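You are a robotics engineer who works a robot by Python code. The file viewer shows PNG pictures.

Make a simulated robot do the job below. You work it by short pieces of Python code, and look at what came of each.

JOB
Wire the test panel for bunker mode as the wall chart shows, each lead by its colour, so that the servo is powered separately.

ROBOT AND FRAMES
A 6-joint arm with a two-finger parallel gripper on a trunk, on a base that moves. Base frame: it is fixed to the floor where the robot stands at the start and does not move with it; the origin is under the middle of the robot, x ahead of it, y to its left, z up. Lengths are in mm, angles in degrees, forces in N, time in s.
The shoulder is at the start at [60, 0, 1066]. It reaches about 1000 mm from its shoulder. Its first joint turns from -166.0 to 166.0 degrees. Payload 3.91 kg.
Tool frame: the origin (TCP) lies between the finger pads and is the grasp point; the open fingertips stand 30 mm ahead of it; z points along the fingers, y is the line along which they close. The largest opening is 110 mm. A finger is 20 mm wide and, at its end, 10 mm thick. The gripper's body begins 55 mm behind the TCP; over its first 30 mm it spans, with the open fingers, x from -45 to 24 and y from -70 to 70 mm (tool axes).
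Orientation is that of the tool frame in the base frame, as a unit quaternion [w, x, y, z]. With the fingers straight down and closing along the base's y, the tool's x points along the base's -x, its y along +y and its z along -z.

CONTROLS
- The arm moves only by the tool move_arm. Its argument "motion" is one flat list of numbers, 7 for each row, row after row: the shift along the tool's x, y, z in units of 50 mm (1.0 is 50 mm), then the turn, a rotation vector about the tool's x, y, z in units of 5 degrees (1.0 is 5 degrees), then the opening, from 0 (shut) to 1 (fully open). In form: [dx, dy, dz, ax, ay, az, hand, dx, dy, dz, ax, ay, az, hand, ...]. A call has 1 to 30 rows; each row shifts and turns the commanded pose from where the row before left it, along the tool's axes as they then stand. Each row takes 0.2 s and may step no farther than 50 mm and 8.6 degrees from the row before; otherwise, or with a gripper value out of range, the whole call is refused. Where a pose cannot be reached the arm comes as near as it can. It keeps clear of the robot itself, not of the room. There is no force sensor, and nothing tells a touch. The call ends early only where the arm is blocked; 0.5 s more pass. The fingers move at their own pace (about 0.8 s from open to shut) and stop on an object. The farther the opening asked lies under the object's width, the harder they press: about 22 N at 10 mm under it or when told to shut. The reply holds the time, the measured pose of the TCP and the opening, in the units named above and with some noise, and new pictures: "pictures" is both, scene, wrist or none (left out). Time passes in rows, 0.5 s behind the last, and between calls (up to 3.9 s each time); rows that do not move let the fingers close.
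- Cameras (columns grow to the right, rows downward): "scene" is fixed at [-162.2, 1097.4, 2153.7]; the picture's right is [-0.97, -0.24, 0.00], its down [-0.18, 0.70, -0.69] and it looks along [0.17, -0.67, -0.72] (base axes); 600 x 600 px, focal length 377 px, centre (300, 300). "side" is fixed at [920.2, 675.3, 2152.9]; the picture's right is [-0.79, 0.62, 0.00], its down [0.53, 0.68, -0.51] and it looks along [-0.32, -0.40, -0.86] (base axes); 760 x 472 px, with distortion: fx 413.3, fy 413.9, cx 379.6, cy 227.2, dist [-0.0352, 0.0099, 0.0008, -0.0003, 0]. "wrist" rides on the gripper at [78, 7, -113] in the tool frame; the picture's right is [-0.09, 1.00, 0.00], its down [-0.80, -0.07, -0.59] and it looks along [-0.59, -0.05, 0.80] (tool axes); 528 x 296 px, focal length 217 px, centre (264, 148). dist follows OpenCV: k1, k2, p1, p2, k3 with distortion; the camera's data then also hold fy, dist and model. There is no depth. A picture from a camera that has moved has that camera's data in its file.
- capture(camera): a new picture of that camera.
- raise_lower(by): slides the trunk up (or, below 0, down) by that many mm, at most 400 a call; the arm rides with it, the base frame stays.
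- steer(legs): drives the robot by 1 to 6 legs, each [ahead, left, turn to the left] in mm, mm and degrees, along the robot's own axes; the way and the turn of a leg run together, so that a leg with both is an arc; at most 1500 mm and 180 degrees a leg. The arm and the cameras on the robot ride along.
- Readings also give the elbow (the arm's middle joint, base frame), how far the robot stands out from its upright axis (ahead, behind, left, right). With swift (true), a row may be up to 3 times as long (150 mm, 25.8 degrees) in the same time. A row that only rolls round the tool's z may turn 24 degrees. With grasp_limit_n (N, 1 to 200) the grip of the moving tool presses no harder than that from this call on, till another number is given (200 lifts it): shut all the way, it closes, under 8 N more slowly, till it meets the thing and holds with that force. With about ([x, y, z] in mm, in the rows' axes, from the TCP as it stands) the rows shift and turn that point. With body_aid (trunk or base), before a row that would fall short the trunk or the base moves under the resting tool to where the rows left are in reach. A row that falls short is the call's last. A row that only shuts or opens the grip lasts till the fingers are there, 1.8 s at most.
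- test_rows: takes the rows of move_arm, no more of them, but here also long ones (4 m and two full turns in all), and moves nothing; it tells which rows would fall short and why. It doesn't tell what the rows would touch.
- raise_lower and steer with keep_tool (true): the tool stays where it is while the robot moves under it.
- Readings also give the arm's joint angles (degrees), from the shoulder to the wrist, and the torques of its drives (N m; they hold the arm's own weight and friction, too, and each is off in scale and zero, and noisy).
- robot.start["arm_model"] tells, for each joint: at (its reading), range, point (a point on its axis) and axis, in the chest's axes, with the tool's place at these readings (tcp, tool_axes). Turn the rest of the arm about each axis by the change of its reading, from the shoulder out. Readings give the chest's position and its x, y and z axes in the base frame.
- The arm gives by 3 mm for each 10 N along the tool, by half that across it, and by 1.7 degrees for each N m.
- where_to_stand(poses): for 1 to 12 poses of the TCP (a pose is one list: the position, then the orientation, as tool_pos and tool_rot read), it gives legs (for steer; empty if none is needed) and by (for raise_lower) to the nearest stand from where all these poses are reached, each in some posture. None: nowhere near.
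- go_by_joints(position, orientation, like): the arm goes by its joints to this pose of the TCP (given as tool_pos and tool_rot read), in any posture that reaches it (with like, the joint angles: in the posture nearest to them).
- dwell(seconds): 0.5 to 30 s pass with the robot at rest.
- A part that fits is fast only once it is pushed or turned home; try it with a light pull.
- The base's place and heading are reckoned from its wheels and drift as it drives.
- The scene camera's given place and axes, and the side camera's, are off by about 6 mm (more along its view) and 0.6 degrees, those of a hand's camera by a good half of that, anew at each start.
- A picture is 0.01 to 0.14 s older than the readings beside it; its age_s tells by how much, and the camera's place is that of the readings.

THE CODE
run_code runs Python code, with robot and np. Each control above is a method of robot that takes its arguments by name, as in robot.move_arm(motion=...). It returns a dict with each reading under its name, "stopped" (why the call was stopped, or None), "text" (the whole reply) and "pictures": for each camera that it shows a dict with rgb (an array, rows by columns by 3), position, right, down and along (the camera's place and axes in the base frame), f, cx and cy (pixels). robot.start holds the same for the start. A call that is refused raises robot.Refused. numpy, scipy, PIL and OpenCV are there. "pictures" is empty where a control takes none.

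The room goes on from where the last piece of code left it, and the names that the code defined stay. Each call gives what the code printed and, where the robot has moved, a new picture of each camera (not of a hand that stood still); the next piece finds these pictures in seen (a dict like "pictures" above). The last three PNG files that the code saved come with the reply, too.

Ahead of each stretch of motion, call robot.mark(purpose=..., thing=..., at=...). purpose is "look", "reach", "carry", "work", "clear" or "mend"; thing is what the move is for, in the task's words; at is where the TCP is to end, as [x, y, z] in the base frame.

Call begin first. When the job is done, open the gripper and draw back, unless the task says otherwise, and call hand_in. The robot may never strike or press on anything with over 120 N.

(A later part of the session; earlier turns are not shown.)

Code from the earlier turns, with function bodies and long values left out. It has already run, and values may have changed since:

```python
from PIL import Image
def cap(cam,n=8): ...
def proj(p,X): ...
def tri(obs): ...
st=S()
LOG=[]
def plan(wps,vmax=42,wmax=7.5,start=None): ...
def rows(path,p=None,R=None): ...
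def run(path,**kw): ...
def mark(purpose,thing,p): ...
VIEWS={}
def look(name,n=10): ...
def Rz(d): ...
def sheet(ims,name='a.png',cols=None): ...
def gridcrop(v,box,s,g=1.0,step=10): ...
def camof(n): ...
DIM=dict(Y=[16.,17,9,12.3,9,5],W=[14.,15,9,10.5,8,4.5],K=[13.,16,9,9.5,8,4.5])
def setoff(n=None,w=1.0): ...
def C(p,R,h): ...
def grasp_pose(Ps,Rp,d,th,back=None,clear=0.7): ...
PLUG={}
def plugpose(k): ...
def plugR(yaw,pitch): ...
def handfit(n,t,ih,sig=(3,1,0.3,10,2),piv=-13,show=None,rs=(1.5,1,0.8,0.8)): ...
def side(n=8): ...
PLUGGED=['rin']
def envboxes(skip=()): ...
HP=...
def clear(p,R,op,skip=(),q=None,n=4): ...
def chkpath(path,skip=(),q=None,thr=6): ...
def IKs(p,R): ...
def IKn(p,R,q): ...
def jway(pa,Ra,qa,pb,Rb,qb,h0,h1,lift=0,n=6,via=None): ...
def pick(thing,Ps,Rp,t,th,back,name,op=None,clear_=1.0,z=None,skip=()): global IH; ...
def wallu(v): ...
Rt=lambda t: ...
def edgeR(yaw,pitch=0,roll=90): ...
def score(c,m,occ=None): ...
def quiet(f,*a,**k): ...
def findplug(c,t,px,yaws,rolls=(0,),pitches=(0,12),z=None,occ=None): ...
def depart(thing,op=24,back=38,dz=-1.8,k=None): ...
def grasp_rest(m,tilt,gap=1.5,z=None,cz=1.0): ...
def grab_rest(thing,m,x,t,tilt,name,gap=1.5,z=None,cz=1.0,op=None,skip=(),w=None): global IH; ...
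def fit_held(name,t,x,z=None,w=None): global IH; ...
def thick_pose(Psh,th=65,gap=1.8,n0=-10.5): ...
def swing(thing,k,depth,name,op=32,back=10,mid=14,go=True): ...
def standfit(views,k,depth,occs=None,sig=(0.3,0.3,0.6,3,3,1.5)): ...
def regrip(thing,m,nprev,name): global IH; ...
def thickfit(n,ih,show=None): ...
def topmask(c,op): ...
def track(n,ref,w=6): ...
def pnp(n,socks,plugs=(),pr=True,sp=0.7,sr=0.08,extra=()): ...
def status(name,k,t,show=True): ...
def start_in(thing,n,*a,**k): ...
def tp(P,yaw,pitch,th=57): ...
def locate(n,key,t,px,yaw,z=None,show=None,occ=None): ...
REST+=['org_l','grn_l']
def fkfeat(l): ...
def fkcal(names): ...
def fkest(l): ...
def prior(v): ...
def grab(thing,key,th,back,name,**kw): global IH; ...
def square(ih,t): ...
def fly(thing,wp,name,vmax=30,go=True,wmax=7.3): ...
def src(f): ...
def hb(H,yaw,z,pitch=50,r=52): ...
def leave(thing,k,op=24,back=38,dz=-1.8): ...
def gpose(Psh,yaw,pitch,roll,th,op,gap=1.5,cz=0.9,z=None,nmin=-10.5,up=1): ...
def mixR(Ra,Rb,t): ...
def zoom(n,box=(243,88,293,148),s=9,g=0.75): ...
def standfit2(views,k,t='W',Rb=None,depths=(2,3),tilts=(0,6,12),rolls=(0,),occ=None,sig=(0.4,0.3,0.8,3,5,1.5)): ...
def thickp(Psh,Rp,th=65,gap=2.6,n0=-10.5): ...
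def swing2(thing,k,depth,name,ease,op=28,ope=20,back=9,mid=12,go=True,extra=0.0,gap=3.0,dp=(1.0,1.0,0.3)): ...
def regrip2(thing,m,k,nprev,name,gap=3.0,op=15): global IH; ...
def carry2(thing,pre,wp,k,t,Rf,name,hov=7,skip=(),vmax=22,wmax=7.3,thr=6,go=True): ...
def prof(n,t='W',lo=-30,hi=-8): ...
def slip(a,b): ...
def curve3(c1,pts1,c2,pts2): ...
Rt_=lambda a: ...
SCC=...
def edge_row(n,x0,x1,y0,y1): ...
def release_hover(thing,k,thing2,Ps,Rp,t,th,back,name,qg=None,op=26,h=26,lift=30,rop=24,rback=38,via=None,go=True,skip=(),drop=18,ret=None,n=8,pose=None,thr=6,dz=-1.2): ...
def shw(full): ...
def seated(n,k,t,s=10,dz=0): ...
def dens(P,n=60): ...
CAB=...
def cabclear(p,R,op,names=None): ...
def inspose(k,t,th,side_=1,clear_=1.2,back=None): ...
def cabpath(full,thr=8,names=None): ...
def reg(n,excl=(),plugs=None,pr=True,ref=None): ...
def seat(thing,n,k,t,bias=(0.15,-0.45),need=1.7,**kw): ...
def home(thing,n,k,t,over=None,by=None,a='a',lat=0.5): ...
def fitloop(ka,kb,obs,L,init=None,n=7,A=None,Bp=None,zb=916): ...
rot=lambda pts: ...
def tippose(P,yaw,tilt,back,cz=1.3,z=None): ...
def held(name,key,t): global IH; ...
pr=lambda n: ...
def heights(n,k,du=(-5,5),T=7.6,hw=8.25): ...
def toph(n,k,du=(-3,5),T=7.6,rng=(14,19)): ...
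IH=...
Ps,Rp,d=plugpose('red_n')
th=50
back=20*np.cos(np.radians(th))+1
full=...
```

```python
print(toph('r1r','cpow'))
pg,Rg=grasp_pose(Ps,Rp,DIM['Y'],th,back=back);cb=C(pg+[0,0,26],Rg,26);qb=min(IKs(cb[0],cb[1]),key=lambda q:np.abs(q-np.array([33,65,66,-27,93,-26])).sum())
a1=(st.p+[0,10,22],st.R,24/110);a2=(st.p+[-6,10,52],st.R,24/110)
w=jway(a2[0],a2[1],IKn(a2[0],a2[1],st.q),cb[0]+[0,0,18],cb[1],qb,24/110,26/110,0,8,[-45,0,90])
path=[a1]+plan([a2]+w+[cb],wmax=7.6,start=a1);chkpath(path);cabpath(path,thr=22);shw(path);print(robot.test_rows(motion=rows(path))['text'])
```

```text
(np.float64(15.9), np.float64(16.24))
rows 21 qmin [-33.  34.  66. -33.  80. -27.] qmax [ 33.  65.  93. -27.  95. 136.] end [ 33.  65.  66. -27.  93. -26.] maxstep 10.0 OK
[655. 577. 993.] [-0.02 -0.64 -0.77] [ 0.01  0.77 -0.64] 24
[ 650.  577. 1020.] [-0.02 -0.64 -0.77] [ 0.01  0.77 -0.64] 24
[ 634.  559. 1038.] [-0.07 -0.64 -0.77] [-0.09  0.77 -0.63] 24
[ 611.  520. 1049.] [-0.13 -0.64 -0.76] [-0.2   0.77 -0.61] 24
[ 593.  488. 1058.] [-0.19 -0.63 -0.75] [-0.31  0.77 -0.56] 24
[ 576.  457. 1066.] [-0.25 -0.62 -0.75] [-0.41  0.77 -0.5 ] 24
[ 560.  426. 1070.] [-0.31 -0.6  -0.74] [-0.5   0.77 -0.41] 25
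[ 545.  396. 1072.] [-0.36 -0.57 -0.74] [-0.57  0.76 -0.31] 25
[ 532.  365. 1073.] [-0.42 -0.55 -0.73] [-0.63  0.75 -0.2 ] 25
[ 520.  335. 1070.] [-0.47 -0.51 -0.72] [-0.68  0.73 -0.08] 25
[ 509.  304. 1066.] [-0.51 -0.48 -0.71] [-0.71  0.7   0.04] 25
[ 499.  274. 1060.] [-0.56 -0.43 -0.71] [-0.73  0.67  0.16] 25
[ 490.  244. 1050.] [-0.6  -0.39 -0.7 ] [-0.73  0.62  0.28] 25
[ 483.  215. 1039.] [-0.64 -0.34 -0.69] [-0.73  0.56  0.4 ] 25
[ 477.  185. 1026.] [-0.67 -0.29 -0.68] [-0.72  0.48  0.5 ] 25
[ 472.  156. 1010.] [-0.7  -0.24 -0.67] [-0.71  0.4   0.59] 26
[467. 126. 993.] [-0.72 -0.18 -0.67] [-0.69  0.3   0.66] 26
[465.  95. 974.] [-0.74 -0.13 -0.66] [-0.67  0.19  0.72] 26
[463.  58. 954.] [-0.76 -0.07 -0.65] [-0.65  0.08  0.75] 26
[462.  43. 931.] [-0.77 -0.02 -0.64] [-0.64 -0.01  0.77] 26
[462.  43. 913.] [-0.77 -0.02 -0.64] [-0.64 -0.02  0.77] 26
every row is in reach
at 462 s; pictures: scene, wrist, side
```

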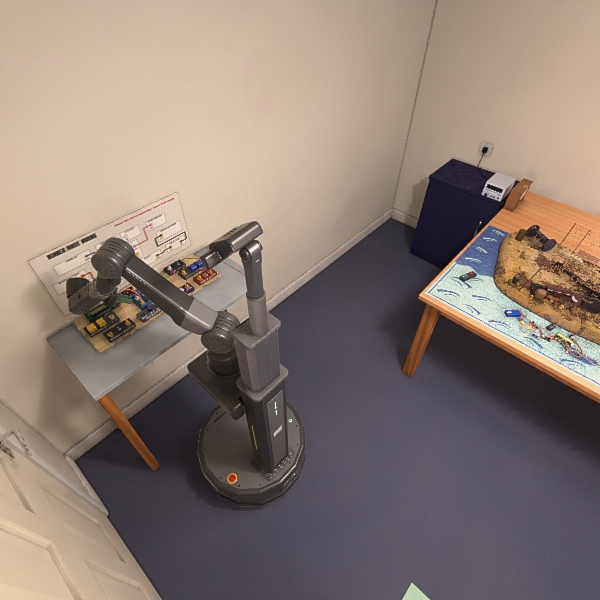

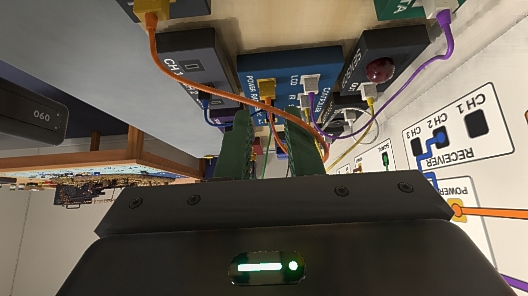

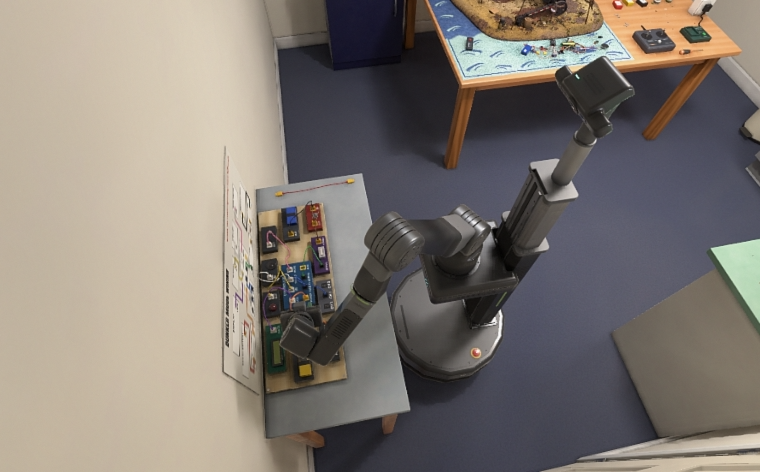

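```python
mark('clear','orange lead',path[1][0]);run(path[:2]);look('r1s',12);reg('r1s')
Image.fromarray(VIEWS['r1s']['rgb']).resize((1584,888),Image.BICUBIC).rotate(180).save('b.png')
```

```text
t 462.8 p [ 648.73  579.52 1020.9 ] err [-1.52  2.83  1.27] rot err [ 0.05 -0.49  0.26] op 23.6 q [-33.5  48.   75.7 -32.7  82.4 135.5] tq [  1.09 -24.63  -7.4   -1.3    0.54   0.23] chest [  73.32  447.08 1066.8 ]  
pnp r1s [0. 0. 0. 0. 0. 0.] [] [] tracked 0 med res None
at 463 s; pictures: scene, wrist, side, b.png
```

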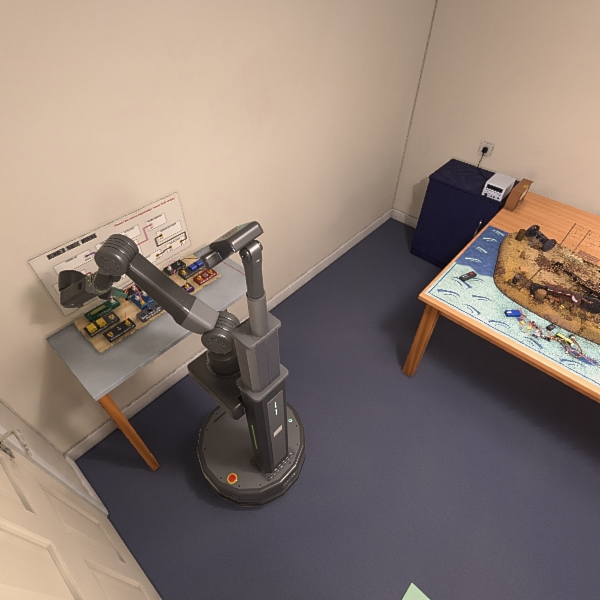

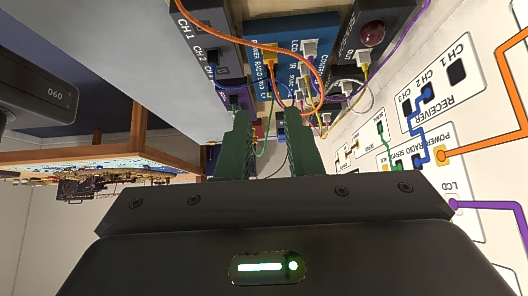

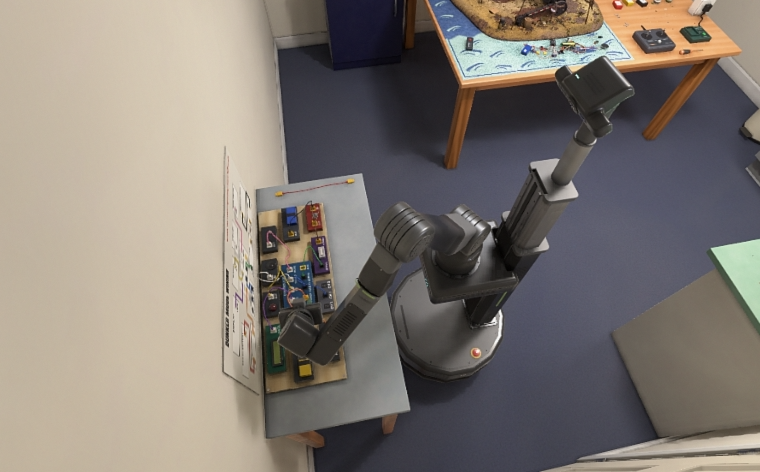

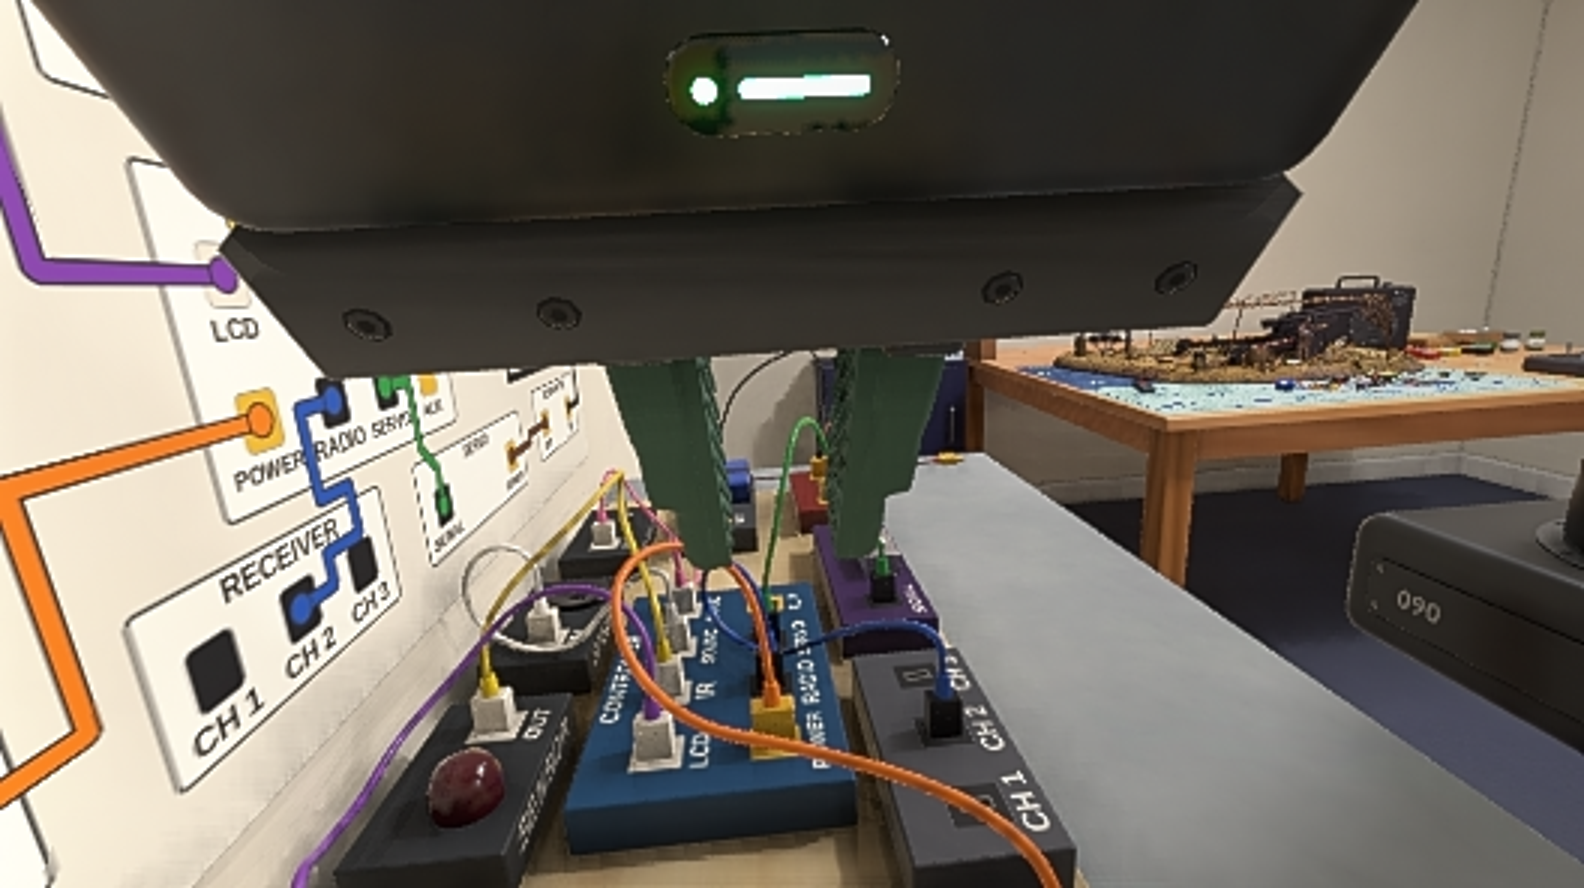

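```python
mark('reach','red lead',cb[0]);run(path[2:]);look('r1',16);reg('r1')
c=camof('r1');print(proj(c,Ps))
Image.fromarray(VIEWS['r1']['rgb']).resize((1584,888),Image.BICUBIC).rotate(180).save('b.png')
sd=side(12);sc=dict(SCC,rgb=cap('scene',12)['rgb']);gridcrop(sd,(250,165,410,400),6).save('a.png')
```

```text
t 467.7 p [463.27  41.62 913.1 ] err [ 1.18 -1.38  0.18] rot err [-0.02 -0.49  0.39] op 25.7 q [ 32.9  64.3  66.6 -26.6  92.8 -26.1] tq [  0.82 -27.68  -5.57  -1.12   0.76   0.29] chest [  73.71  445.92 1065.  ]  
pnp r1 [ 0.3   0.03  0.06  0.   -0.    0.  ] [] ['red_n'] tracked 0 med res 0.22
[[271.24 122.47]]
at 468 s; pictures: scene, wrist, side, b.png, a.png
```

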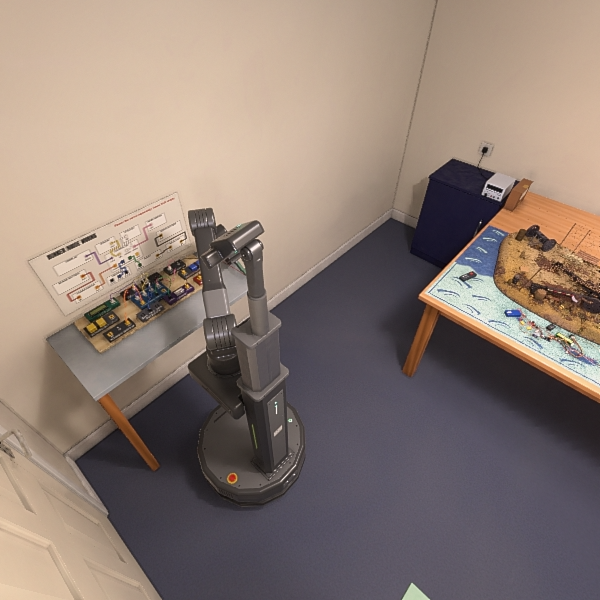

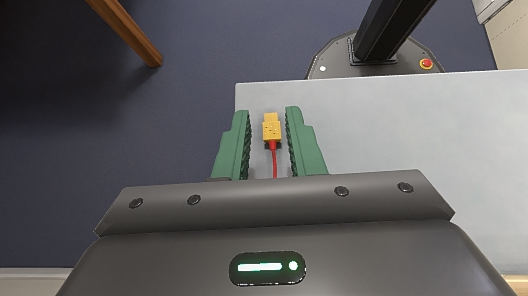

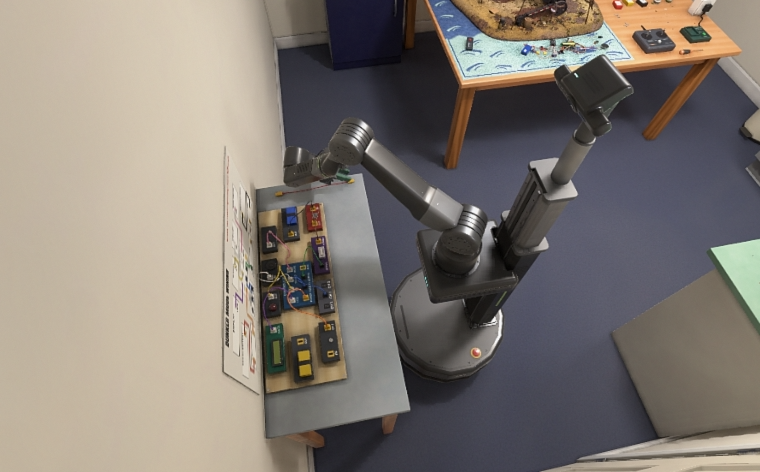

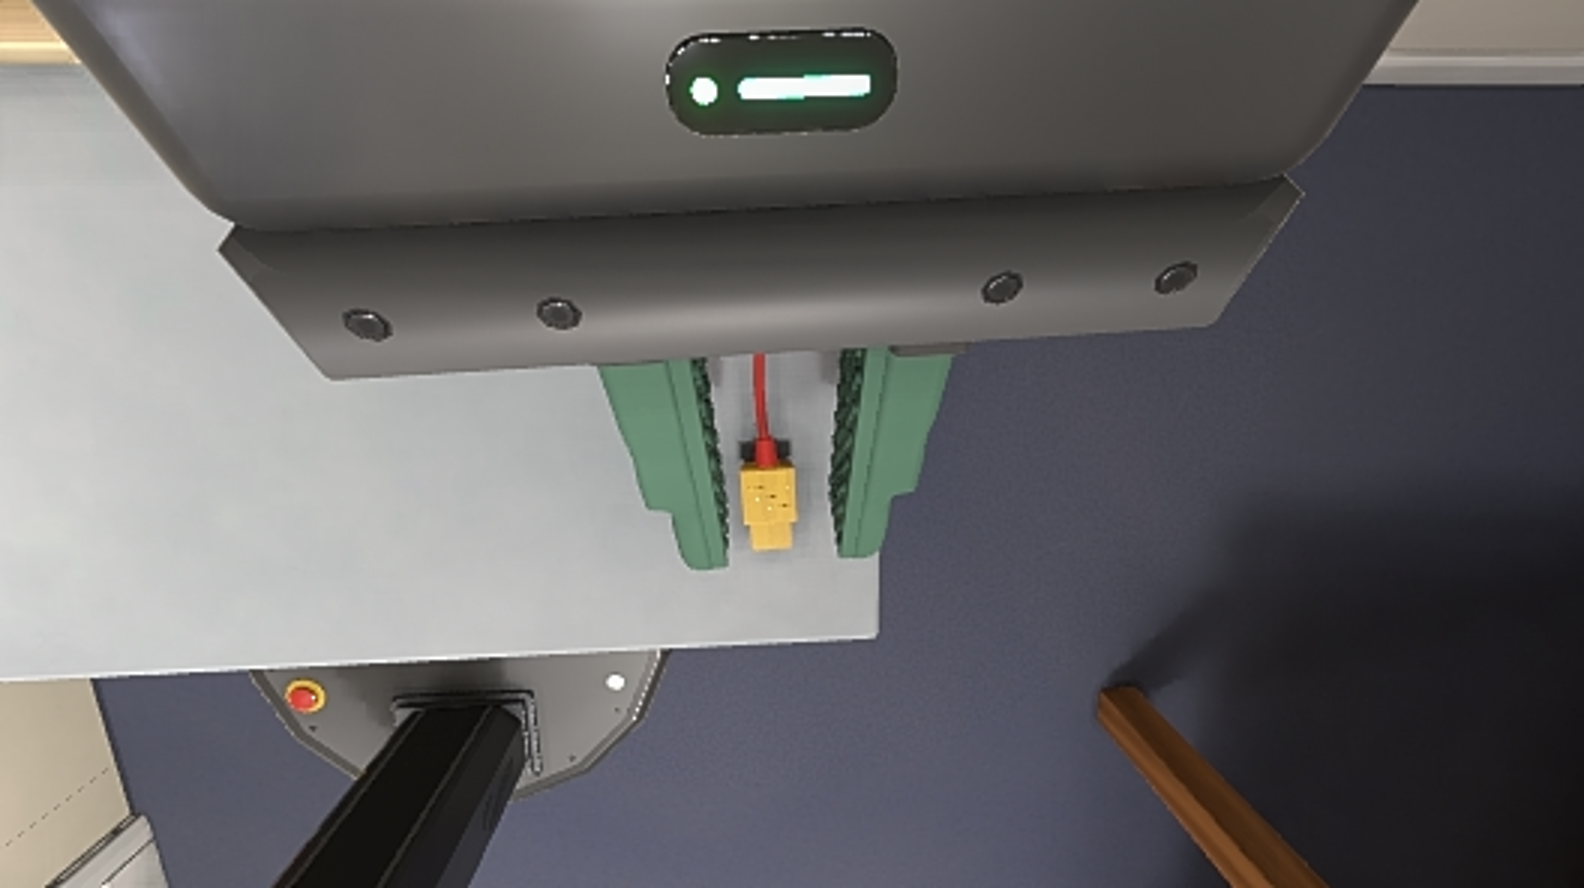

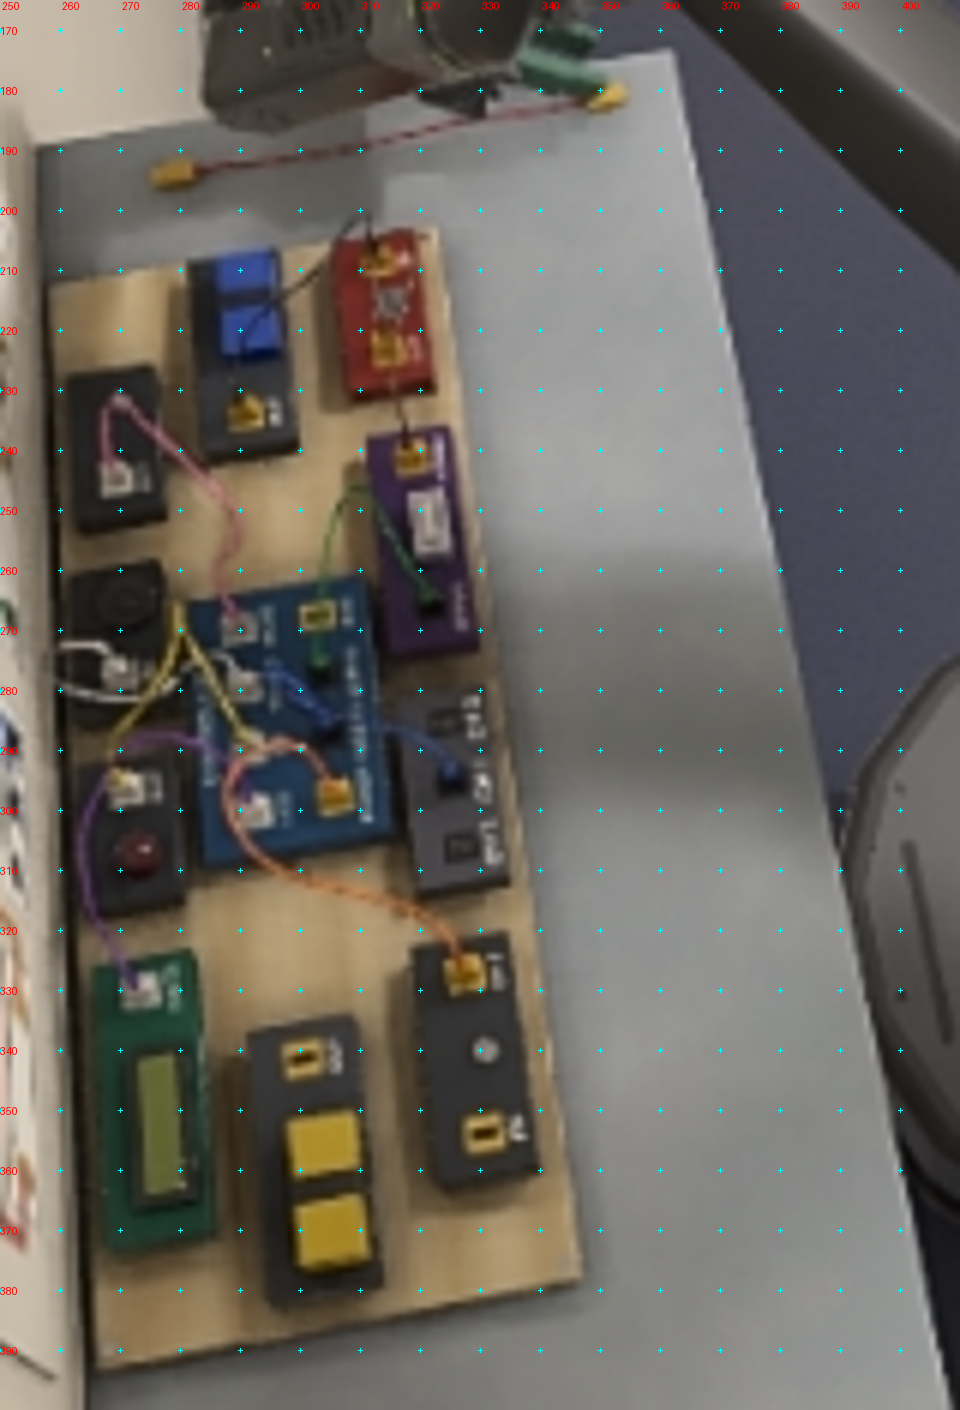

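```python
ims=[];print(PLUG['red_n']);old=PLUG['red_n'][1].copy();locate('r1','red_n','Y',(271.5,129),181.7,show=ims);sheet(ims)
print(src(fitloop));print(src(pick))
```

```text
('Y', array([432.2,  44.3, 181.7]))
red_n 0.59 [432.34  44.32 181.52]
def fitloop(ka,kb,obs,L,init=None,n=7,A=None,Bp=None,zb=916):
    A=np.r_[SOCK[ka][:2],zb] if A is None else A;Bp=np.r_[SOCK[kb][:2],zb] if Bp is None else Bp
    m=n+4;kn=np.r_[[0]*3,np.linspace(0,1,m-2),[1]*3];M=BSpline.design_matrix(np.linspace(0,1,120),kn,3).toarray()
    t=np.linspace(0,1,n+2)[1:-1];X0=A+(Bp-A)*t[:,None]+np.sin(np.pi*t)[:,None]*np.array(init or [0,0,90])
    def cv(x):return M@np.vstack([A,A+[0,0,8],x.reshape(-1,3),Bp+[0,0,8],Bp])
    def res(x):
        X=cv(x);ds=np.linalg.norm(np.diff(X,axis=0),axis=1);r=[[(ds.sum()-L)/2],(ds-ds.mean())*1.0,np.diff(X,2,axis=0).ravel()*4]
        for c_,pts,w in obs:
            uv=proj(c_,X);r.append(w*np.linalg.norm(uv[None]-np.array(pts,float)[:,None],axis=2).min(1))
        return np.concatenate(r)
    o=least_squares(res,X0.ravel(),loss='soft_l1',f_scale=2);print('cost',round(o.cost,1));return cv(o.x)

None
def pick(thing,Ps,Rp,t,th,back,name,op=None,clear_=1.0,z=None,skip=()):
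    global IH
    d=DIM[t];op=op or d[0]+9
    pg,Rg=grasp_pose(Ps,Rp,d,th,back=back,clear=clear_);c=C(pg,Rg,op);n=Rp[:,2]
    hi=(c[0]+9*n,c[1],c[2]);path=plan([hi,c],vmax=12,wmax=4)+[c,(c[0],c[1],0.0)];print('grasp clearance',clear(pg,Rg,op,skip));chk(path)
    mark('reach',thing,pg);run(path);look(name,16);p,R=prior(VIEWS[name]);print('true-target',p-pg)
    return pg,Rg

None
at 468 s; pictures: a.png
```

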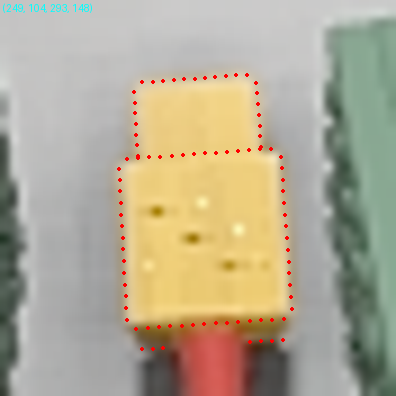

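```python
sd_=sd
obs=[(sd,[(326,323),(323,319),(317,316.5),(310,314),(300,312),(293,308),(289,302),(288.5,296),(291,291),(297,289),(301,290.5),(304,294)],1.0),
(camof('r1s'),[((1584-x)/3,(888-y)/3) for x,y in [(1055,885),(1010,830),(930,780),(840,757),(760,738),(690,715),(640,670),(618,610),(630,565),(675,545),(745,580),(765,640),(772,685)]],0.5)]
CAB['orange']=fitloop('swout','cpow',obs,250,init=[60,-20,45]);print(CAB['orange'][::10].round())
setoff('r1');REST.remove('red_f')
grab('red lead','red_n',50,back,'r2',clear_=1.2);print(st.op)
```

```text
cost 24.3
[[597. 611. 916.]
 [603. 601. 934.]
 [621. 588. 946.]
 [646. 579. 948.]
 [667. 570. 951.]
 [684. 558. 956.]
 [694. 542. 964.]
 [695. 524. 972.]
 [686. 508. 974.]
 [671. 500. 967.]
 [660. 498. 952.]
 [654. 501. 932.]]
offset [ 1.14  0.18 -0.37] [ 0.03 -0.41  0.32]
grasp clearance [(1.3, 'fing', 'table'), (29.1, 'motor', 'table'), (50.5, 'body', 'table'), (61.3, 'body', 'reg')]
rows 5 qmin [ 33.  65.  66. -26.  91. -26.] qmax [ 33.  67.  66. -26.  93. -25.] end [ 33.  67.  66. -26.  91. -25.] maxstep 1.0 OK
t 469.3 p [463.91  44.9  888.4 ] err [ 2.31 -0.04  0.21] rot err [-0.21 -0.5   0.16] op 14.7 q [ 32.8  66.6  66.3 -26.2  91.  -24.6] tq [  1.14 -28.31  -5.46  -1.04   0.7    0.23] chest [  73.75  445.83 1065.  ]  
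true-target [ 0.92 -0.07  0.01]
pnp r2 [0. 0. 0. 0. 0. 0.] [] [] tracked 0 med res None
corner [447.14  44.59   1.19] [ 0.92 -0.07  0.01]
0.61 [432.68  44.   181.79] [ 1.32 -0.29 39.38] [-130.06   -0.27  179.43] finger over shoulder 1.5984880683400957
fit [ 0.58  0.22 -0.08  3.71 -0.66] +- [0.12 0.08 0.3  0.54 0.33] n [88] rms 0.73
14.7
at 469 s; pictures: scene, wrist, side, a.png
```

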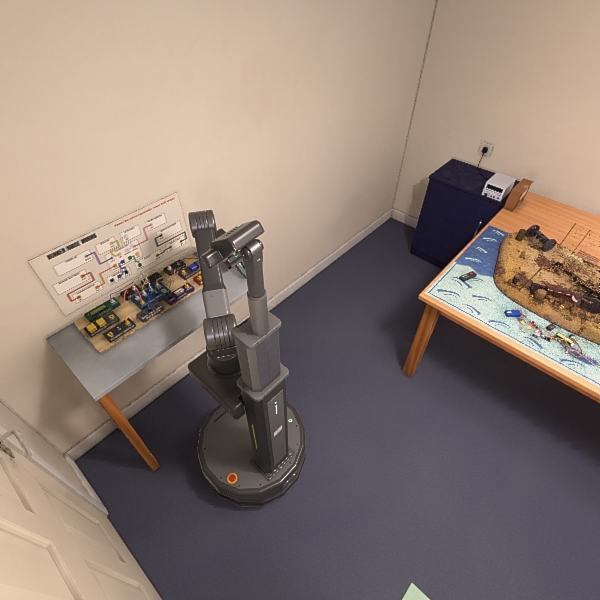

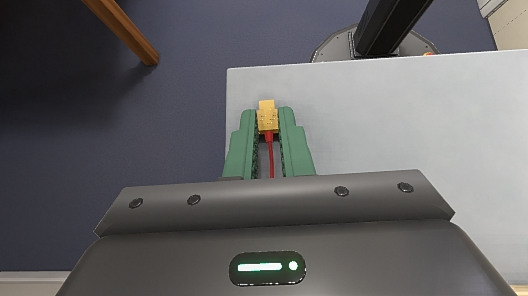

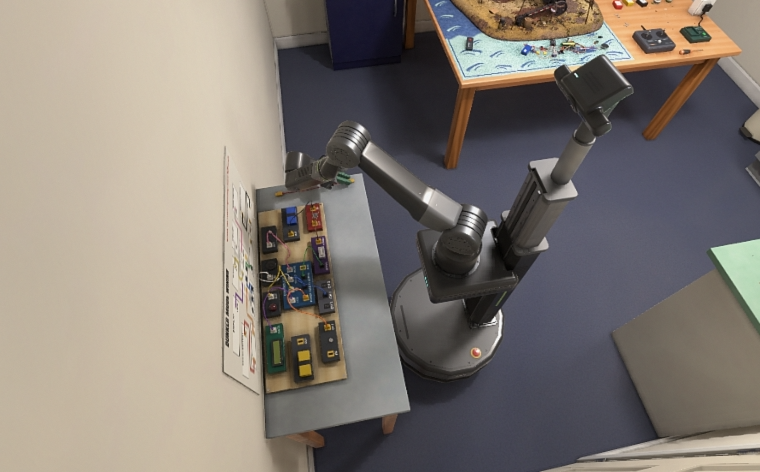

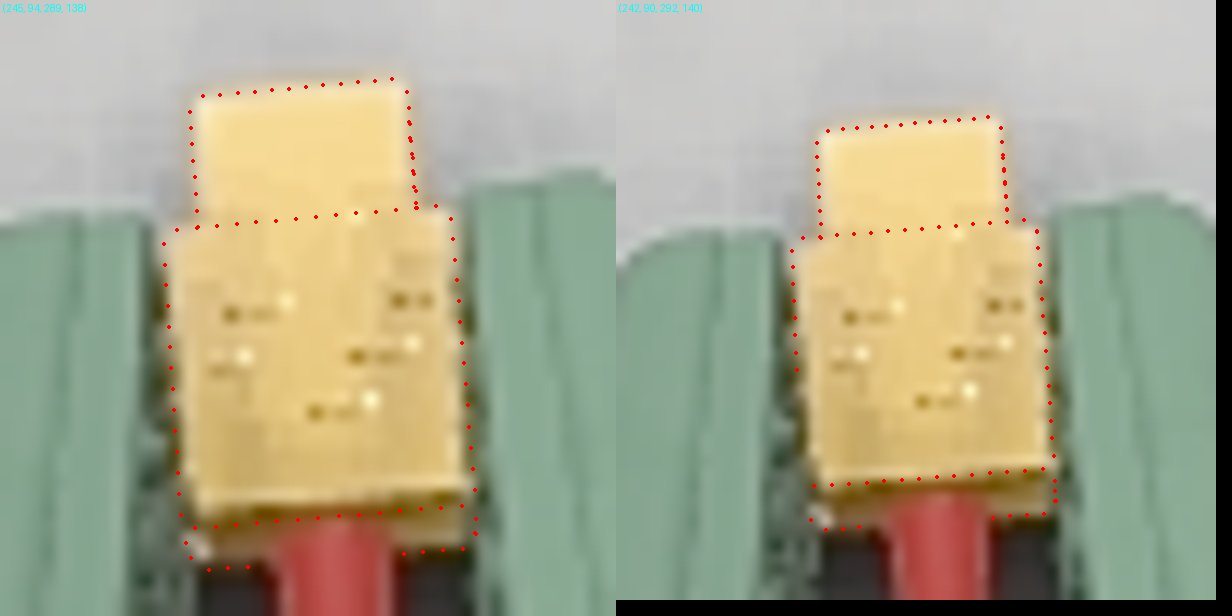

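```python
IH=square(IH,'Y');IH_r=[x.copy() for x in IH]
print(LOG[-1].keys())
for l in LOG[-26:-8]:print(np.round(l['p']),l['R'][:,2].round(2),l['R'][:,1].round(2),l.get('t'))
PLUGGED.append('swin')
for yaw in (-170,-155,-140,-125,-110):
    print('yaw',yaw)
    for v in range(470,600,20):
        row=[]
        for u in range(420,521,20):
            pg,Rg=grasp_pose(np.array([u,v,863.5]),Rz(yaw),DIM['Y'],50,back=back)
            c1=min([x[0] for x in clear(pg,Rg,26,n=8) if x[2]!='table']);c2=cabclear(pg,Rg,26)[0][0]
            row.append('%4d/%3d'%(c1,c2))
        print('  v',v,*row)
PLUGGED.pop()
```

```text
dict_keys(['p', 'R', 'mp', 'mR', 'q', 'tq', 'op', 'cp', 'cR', 't'])
[460. 421. 894.] [-0.47  0.04 -0.88] [ 0.09  1.   -0.  ] 418.9
[652. 480. 936.] [-0.02 -0.57 -0.82] [ 1.   -0.02 -0.01] 423.4
[653. 481. 925.] [-0.02 -0.57 -0.82] [ 1.   -0.02 -0.01] 424.6
[653. 480. 916.] [-0.02 -0.57 -0.82] [ 1.   -0.02 -0.01] 425.5
[653. 481. 924.] [-0.02 -0.57 -0.82] [ 1.   -0.02 -0.01] 426.1
[654. 506. 959.] [-0.02 -0.57 -0.82] [ 1.   -0.02 -0.01] 427.8
[480. 681. 912.] [-0.01  0.82 -0.57] [ 1.    0.01 -0.01] 431.6
[481. 682. 886.] [-0.    0.82 -0.57] [ 1.   -0.   -0.01] 433.3
[598. 631. 938.] [-0.02 -0.57 -0.82] [ 1.   -0.02 -0.01] 436.9
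[598. 634. 934.] [-0.02 -0.66 -0.75] [ 1.   -0.02 -0.01] 438.0
[598. 634. 927.] [-0.02 -0.66 -0.75] [ 1.   -0.02 -0.01] 439.1
[598. 633. 914.] [-0.02 -0.66 -0.75] [ 1.   -0.02 -0.01] 441.1
[598. 633. 912.] [-0.02 -0.66 -0.75] [ 1.   -0.02 -0.01] 441.5
[598. 634. 921.] [-0.02 -0.66 -0.75] [ 1.   -0.02 -0.01] 442.3
[599. 662. 959.] [-0.02 -0.66 -0.75] [ 1.   -0.02 -0.01] 443.8
[498. 419. 914.] [-0.46 -0.61 -0.64] [-0.8   0.6   0.01] 448.6
[500. 417. 888.] [-0.47 -0.6  -0.64] [-0.79  0.62  0.  ] 450.2
[653. 524. 947.] [-0.02 -0.64 -0.77] [ 1.   -0.02 -0.01] 456.6
yaw -170
  v 470   24/ 18   12/  6   -1/ -6   -2/ -7   -3/-10   -2/-23
  v 490   24/ 16    9/  4   -1/ -5   -2/-12   -3/-13   -2/-25
  v 510   26/ 14   11/  1    2/ -1   -2/  0   -2/-11   -2/-17
  v 530   26/ 22   13/ 11    2/  0   -2/ -9   -2/-14   -2/-18
  v 550   26/ 22   13/ 10    2/ -2   -2/-14   -2/-17   -2/-18
  v 570   28/ 20   16/  7    1/ -4   -2/-15   -2/-17   -2/-18
  v 590   29/ 18   16/  5    0/ -7   -3/-15   -2/-10   -2/-20
yaw -155
  v 470   30/ 16   14/  2    0/ -3   -2/ -3   -3/ -7   -3/-12
  v 490   30/ 24   16/ 10    2/  8   -2/ -1   -2/-12   -3/-12
  v 510   30/ 30   16/ 19    2/  7   -2/ -4   -2/-15   -3/-17
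  v 530   30/ 25   16/ 13    2/  2   -2/ -9   -2/-16   -3/-18
  v 550   34/ 19   21/  8    8/ -3   -3/-14   -3/-13   -3/-13
  v 570   34/ 19   19/  5    1/ -6   -2/ -6   -2/ -9   -2/-18
  v 590   34/ 25   20/ 11    7/  1   -2/  0   -5/-12   -4/-19
yaw -140
  v 470   40/ 41   25/ 26   10/ 10   -2/ -2   -2/-12   -3/ -8
  v 490   40/ 33   25/ 23   10/ 13   -2/  1   -2/ -6   -3/-16
  v 510   44/ 29   28/ 16   12/  5    0/ -4    0/-14   -3/-16
  v 530   44/ 30   30/ 14   15/  0    0/-10   -2/ -8   -3/ -7
  v 550   44/ 35   30/ 19   15/  3    2/  0   -3/ -4   -3/-15
  v 570   44/ 44   30/ 29   15/ 14    2/  0   -2/-11   -8/-20
  v 590   44/ 53   30/ 35   15/ 19    2/  3   -5/ -9   -8/ -8
yaw -125
  v 470   52/ 51   35/ 35   21/ 20    6/  8   -2/ -3   -2/ -7
  v 490   52/ 51   35/ 34   21/ 18   11/  2    0/ -8   -2/-14
  v 510   52/ 55   35/ 37   21/ 19   14/  2    0/ -5   -2/ -7
  v 530   52/ 61   35/ 43   21/ 25   14/  9    0/ -2   -3/-10
  v 550   55/ 63   40/ 44   26/ 26   12/  9    0/ -5   -2/-16
  v 570   55/ 68   40/ 50   24/ 32   10/ 14   -1/ -2   -8/ -7
  v 590   55/ 76   40/ 58   24/ 41   14/ 25    0/  9   -2/  5
yaw -110
  v 470   64/ 85   46/ 66   29/ 47   19/ 28   12/ 10   -2/ -3
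  v 490   64/ 87   46/ 68   29/ 48   19/ 29   18/ 10    2/ -3
  v 510   64/ 83   46/ 64   29/ 45   20/ 26   18/  8    0/ -4
  v 530   64/ 84   50/ 65   34/ 46   21/ 26    7/  7    0/ -6
  v 550   64/ 88   50/ 69   33/ 49   20/ 30    5/ 11   -2/ -6
  v 570   64/ 93   50/ 74   33/ 56   20/ 37   12/ 18    0/  6
  v 590   64/100   50/ 81   33/ 63   20/ 46    4/ 31    0/ 22
at 469 s; pictures: none, as the robot has not moved
```

```python
H=(422,538)
wp=[((434,45,890),plugR(181.5,14)),((444,50,985),plugR(179,40)),((452,58,1075),plugR(170,50)),((458,95,1120),plugR(148,50)),((456,220,1128),plugR(115,50)),((444,420,1122),plugR(92,50)),hb(H,80,1108,50,56)]
path=fly('red lead',wp,'r3',vmax=27,go=False);cabpath(path,thr=25)
for p,R,h in path:print((p+R@IH[0]).round(),R[:,2].round(2),IKn(p,R,st.q).round() if 0 else '')
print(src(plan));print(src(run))
```

```text
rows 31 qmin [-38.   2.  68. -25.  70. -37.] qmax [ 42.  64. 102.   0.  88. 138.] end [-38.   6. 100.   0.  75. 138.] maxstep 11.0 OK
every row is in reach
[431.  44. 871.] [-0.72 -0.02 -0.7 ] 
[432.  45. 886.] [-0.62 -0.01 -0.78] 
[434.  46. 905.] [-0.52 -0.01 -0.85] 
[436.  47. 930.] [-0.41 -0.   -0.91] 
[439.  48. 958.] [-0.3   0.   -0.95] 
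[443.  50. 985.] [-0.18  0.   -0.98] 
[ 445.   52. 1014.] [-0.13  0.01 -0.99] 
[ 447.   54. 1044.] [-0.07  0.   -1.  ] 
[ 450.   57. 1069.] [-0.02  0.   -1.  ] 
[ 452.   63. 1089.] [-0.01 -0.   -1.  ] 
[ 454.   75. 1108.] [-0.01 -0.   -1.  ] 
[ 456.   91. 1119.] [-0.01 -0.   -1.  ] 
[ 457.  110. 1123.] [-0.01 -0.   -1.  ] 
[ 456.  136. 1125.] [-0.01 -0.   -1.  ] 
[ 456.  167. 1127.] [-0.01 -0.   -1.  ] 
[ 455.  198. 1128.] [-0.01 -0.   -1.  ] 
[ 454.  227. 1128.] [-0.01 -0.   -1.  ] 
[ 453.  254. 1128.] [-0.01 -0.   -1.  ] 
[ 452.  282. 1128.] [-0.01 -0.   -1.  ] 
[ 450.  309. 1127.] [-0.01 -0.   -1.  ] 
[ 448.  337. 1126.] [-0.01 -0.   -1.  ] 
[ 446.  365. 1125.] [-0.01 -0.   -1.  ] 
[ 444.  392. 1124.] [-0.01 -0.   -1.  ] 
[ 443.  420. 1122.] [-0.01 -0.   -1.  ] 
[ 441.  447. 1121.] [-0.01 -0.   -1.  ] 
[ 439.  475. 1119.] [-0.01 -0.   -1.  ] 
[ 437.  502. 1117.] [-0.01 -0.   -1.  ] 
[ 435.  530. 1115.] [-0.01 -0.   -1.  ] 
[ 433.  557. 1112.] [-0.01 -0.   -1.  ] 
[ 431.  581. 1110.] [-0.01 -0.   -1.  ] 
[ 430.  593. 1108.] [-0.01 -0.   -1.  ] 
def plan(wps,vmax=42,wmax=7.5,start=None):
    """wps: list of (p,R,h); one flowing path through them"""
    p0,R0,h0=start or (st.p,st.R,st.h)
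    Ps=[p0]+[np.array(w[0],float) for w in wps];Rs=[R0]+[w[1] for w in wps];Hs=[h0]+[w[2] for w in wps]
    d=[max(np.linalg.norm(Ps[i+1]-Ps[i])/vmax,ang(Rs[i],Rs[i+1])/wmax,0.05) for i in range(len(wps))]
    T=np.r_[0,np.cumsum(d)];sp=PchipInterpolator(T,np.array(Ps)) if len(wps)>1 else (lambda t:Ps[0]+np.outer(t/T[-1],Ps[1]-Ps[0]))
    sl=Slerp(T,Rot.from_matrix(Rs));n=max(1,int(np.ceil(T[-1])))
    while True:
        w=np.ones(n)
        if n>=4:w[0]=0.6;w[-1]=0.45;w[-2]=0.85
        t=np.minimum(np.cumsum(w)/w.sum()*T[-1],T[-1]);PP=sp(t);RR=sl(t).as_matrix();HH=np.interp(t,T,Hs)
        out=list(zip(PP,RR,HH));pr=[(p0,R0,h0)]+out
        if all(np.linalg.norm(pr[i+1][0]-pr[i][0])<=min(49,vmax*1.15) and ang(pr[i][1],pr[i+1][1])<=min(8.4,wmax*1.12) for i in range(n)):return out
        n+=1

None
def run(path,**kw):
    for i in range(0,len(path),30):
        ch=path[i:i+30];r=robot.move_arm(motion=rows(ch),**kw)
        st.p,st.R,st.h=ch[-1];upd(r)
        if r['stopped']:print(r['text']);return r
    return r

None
at 469 s; pictures: scene, wrist, side
```

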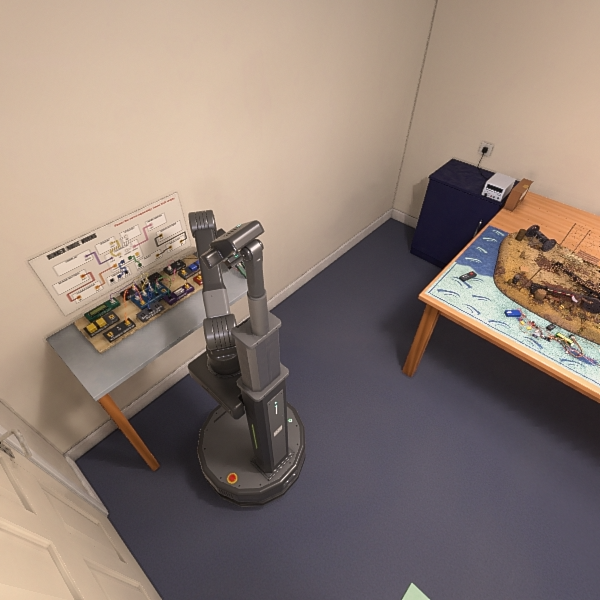

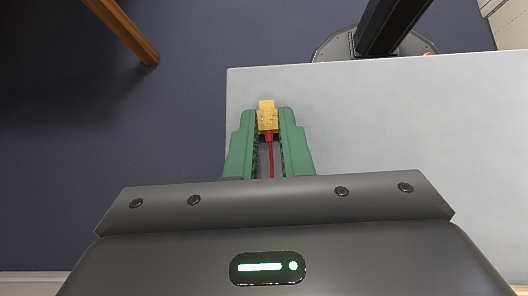

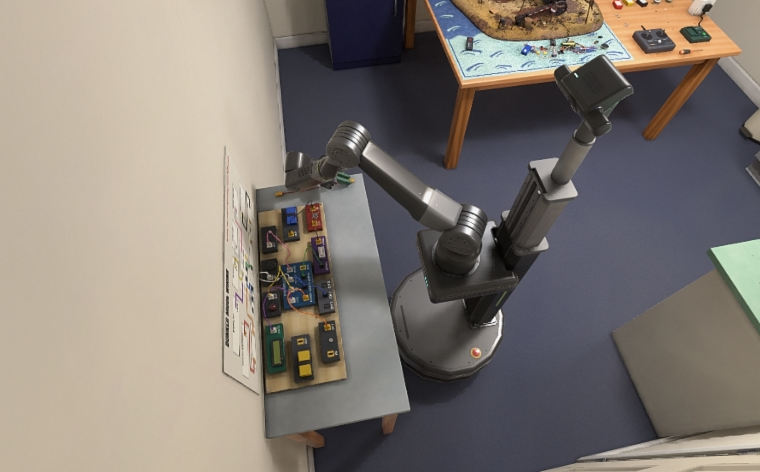

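```python
path=fly('red lead',wp,'r3',vmax=28.5);print(len(path))
sd=side(4);sc=dict(SCC,rgb=cap('scene',4)['rgb'])
for c_ in (sd,sc):print(proj(c_,np.array([[422,538,880],[430,593,1108]])))
a=gridcrop(sd,(330,270,420,360),9);uv=proj(sc,np.array([422,538,900]))[0].astype(int);b=gridcrop(sc,(uv[0]-45,uv[1]-60,uv[0]+45,uv[1]+30),9,g=0.8);sheet([a,b])
```

```text
rows 30 qmin [-38.   2.  68. -25.  70. -37.] qmax [ 42.  64. 102.   0.  88. 138.] end [-38.   6. 100.   0.  75. 138.] maxstep 11.0 OK
every row is in reach
t 476.3 p [ 427.44  590.56 1147.8 ] err [-3.25 -1.09  0.05] rot err [ 0.33 -0.46  0.17] op 14.7 q [-38.5   5.3 100.4   0.1  74.2 137.7] tq [ 0.65 -9.01 -8.95 -1.01 -0.04  0.19] chest [  72.18  446.02 1066.3 ]  
30
[[378.16 296.74]
 [378.89 285.57]]
[[166.37 336.45]
 [136.99 306.31]]
at 477 s; pictures: scene, wrist, side, a.png
```

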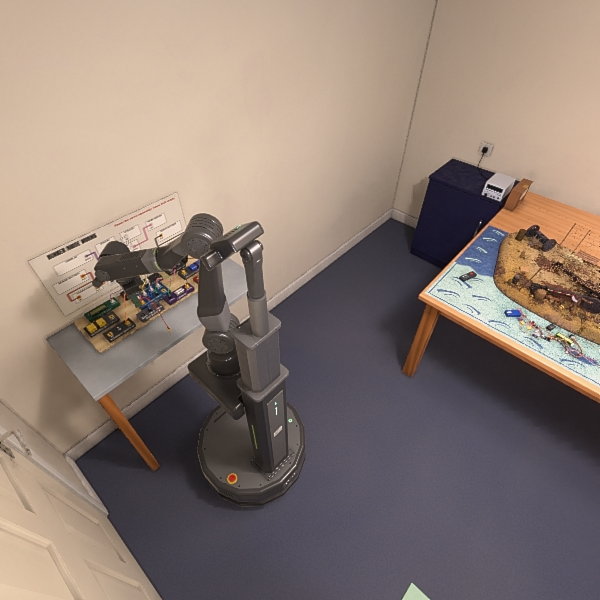

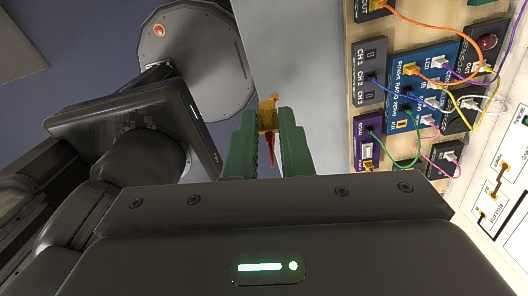

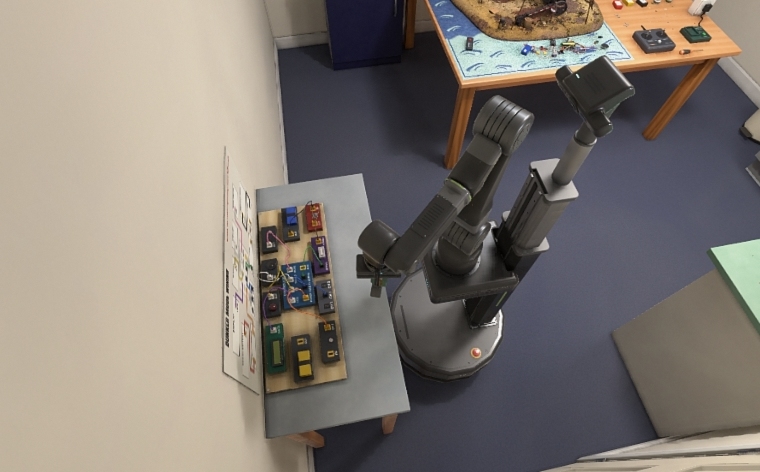

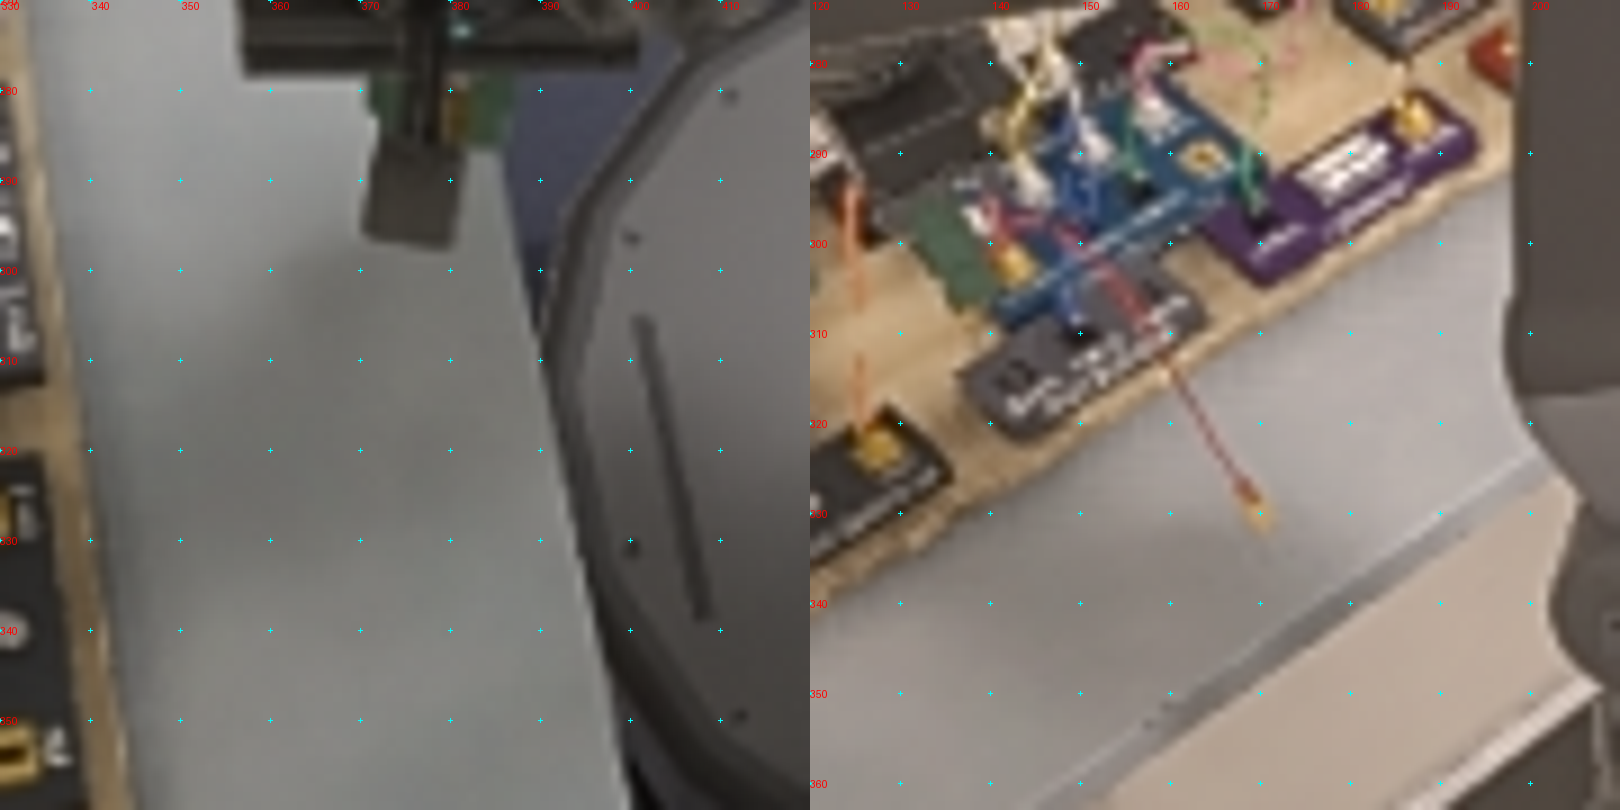

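```python
look('r3',12);EXTRA=[];reg('r3');sc=dict(SCC,rgb=cap('scene',10)['rgb'])
a=gridcrop(VIEWS['r3'],(240,75,300,175),8,g=0.8);b=gridcrop(sc,(130,285,190,345),13,g=0.8);ims=[a,b];handfit('r3','Y',IH,show=ims);sheet(ims);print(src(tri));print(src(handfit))
```

```text
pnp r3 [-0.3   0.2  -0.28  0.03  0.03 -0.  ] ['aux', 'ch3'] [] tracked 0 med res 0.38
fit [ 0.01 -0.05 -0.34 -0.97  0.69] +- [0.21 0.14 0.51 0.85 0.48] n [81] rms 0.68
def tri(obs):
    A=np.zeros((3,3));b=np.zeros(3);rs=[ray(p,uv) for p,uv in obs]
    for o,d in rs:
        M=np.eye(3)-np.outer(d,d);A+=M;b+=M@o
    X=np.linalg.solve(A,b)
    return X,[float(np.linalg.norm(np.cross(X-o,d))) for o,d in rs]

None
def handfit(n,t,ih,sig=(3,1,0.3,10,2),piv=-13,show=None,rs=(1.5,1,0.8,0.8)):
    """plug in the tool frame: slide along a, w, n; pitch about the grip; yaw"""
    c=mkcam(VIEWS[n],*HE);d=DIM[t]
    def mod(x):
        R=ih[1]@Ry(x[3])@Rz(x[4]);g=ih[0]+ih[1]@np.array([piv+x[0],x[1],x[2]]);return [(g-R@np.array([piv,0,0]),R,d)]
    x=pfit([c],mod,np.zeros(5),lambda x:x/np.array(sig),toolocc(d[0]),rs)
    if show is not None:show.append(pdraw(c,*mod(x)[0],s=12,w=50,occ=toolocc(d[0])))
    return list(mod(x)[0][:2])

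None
at 480 s; pictures: none, as the robot has not moved
```

View a.png

```text
The path a.png is not an absolute path, it should start with `/`. Maybe you meant /a.png?
```

```python
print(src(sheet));import os;print(os.getcwd(),[i.size for i in ims]);sheet(ims[:2])
```

```text
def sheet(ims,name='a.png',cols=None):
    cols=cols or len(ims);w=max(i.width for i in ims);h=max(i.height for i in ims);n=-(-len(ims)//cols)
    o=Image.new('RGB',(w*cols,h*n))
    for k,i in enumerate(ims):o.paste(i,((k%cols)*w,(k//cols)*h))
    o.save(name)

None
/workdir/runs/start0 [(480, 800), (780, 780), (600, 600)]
at 480 s; pictures: a.png
```

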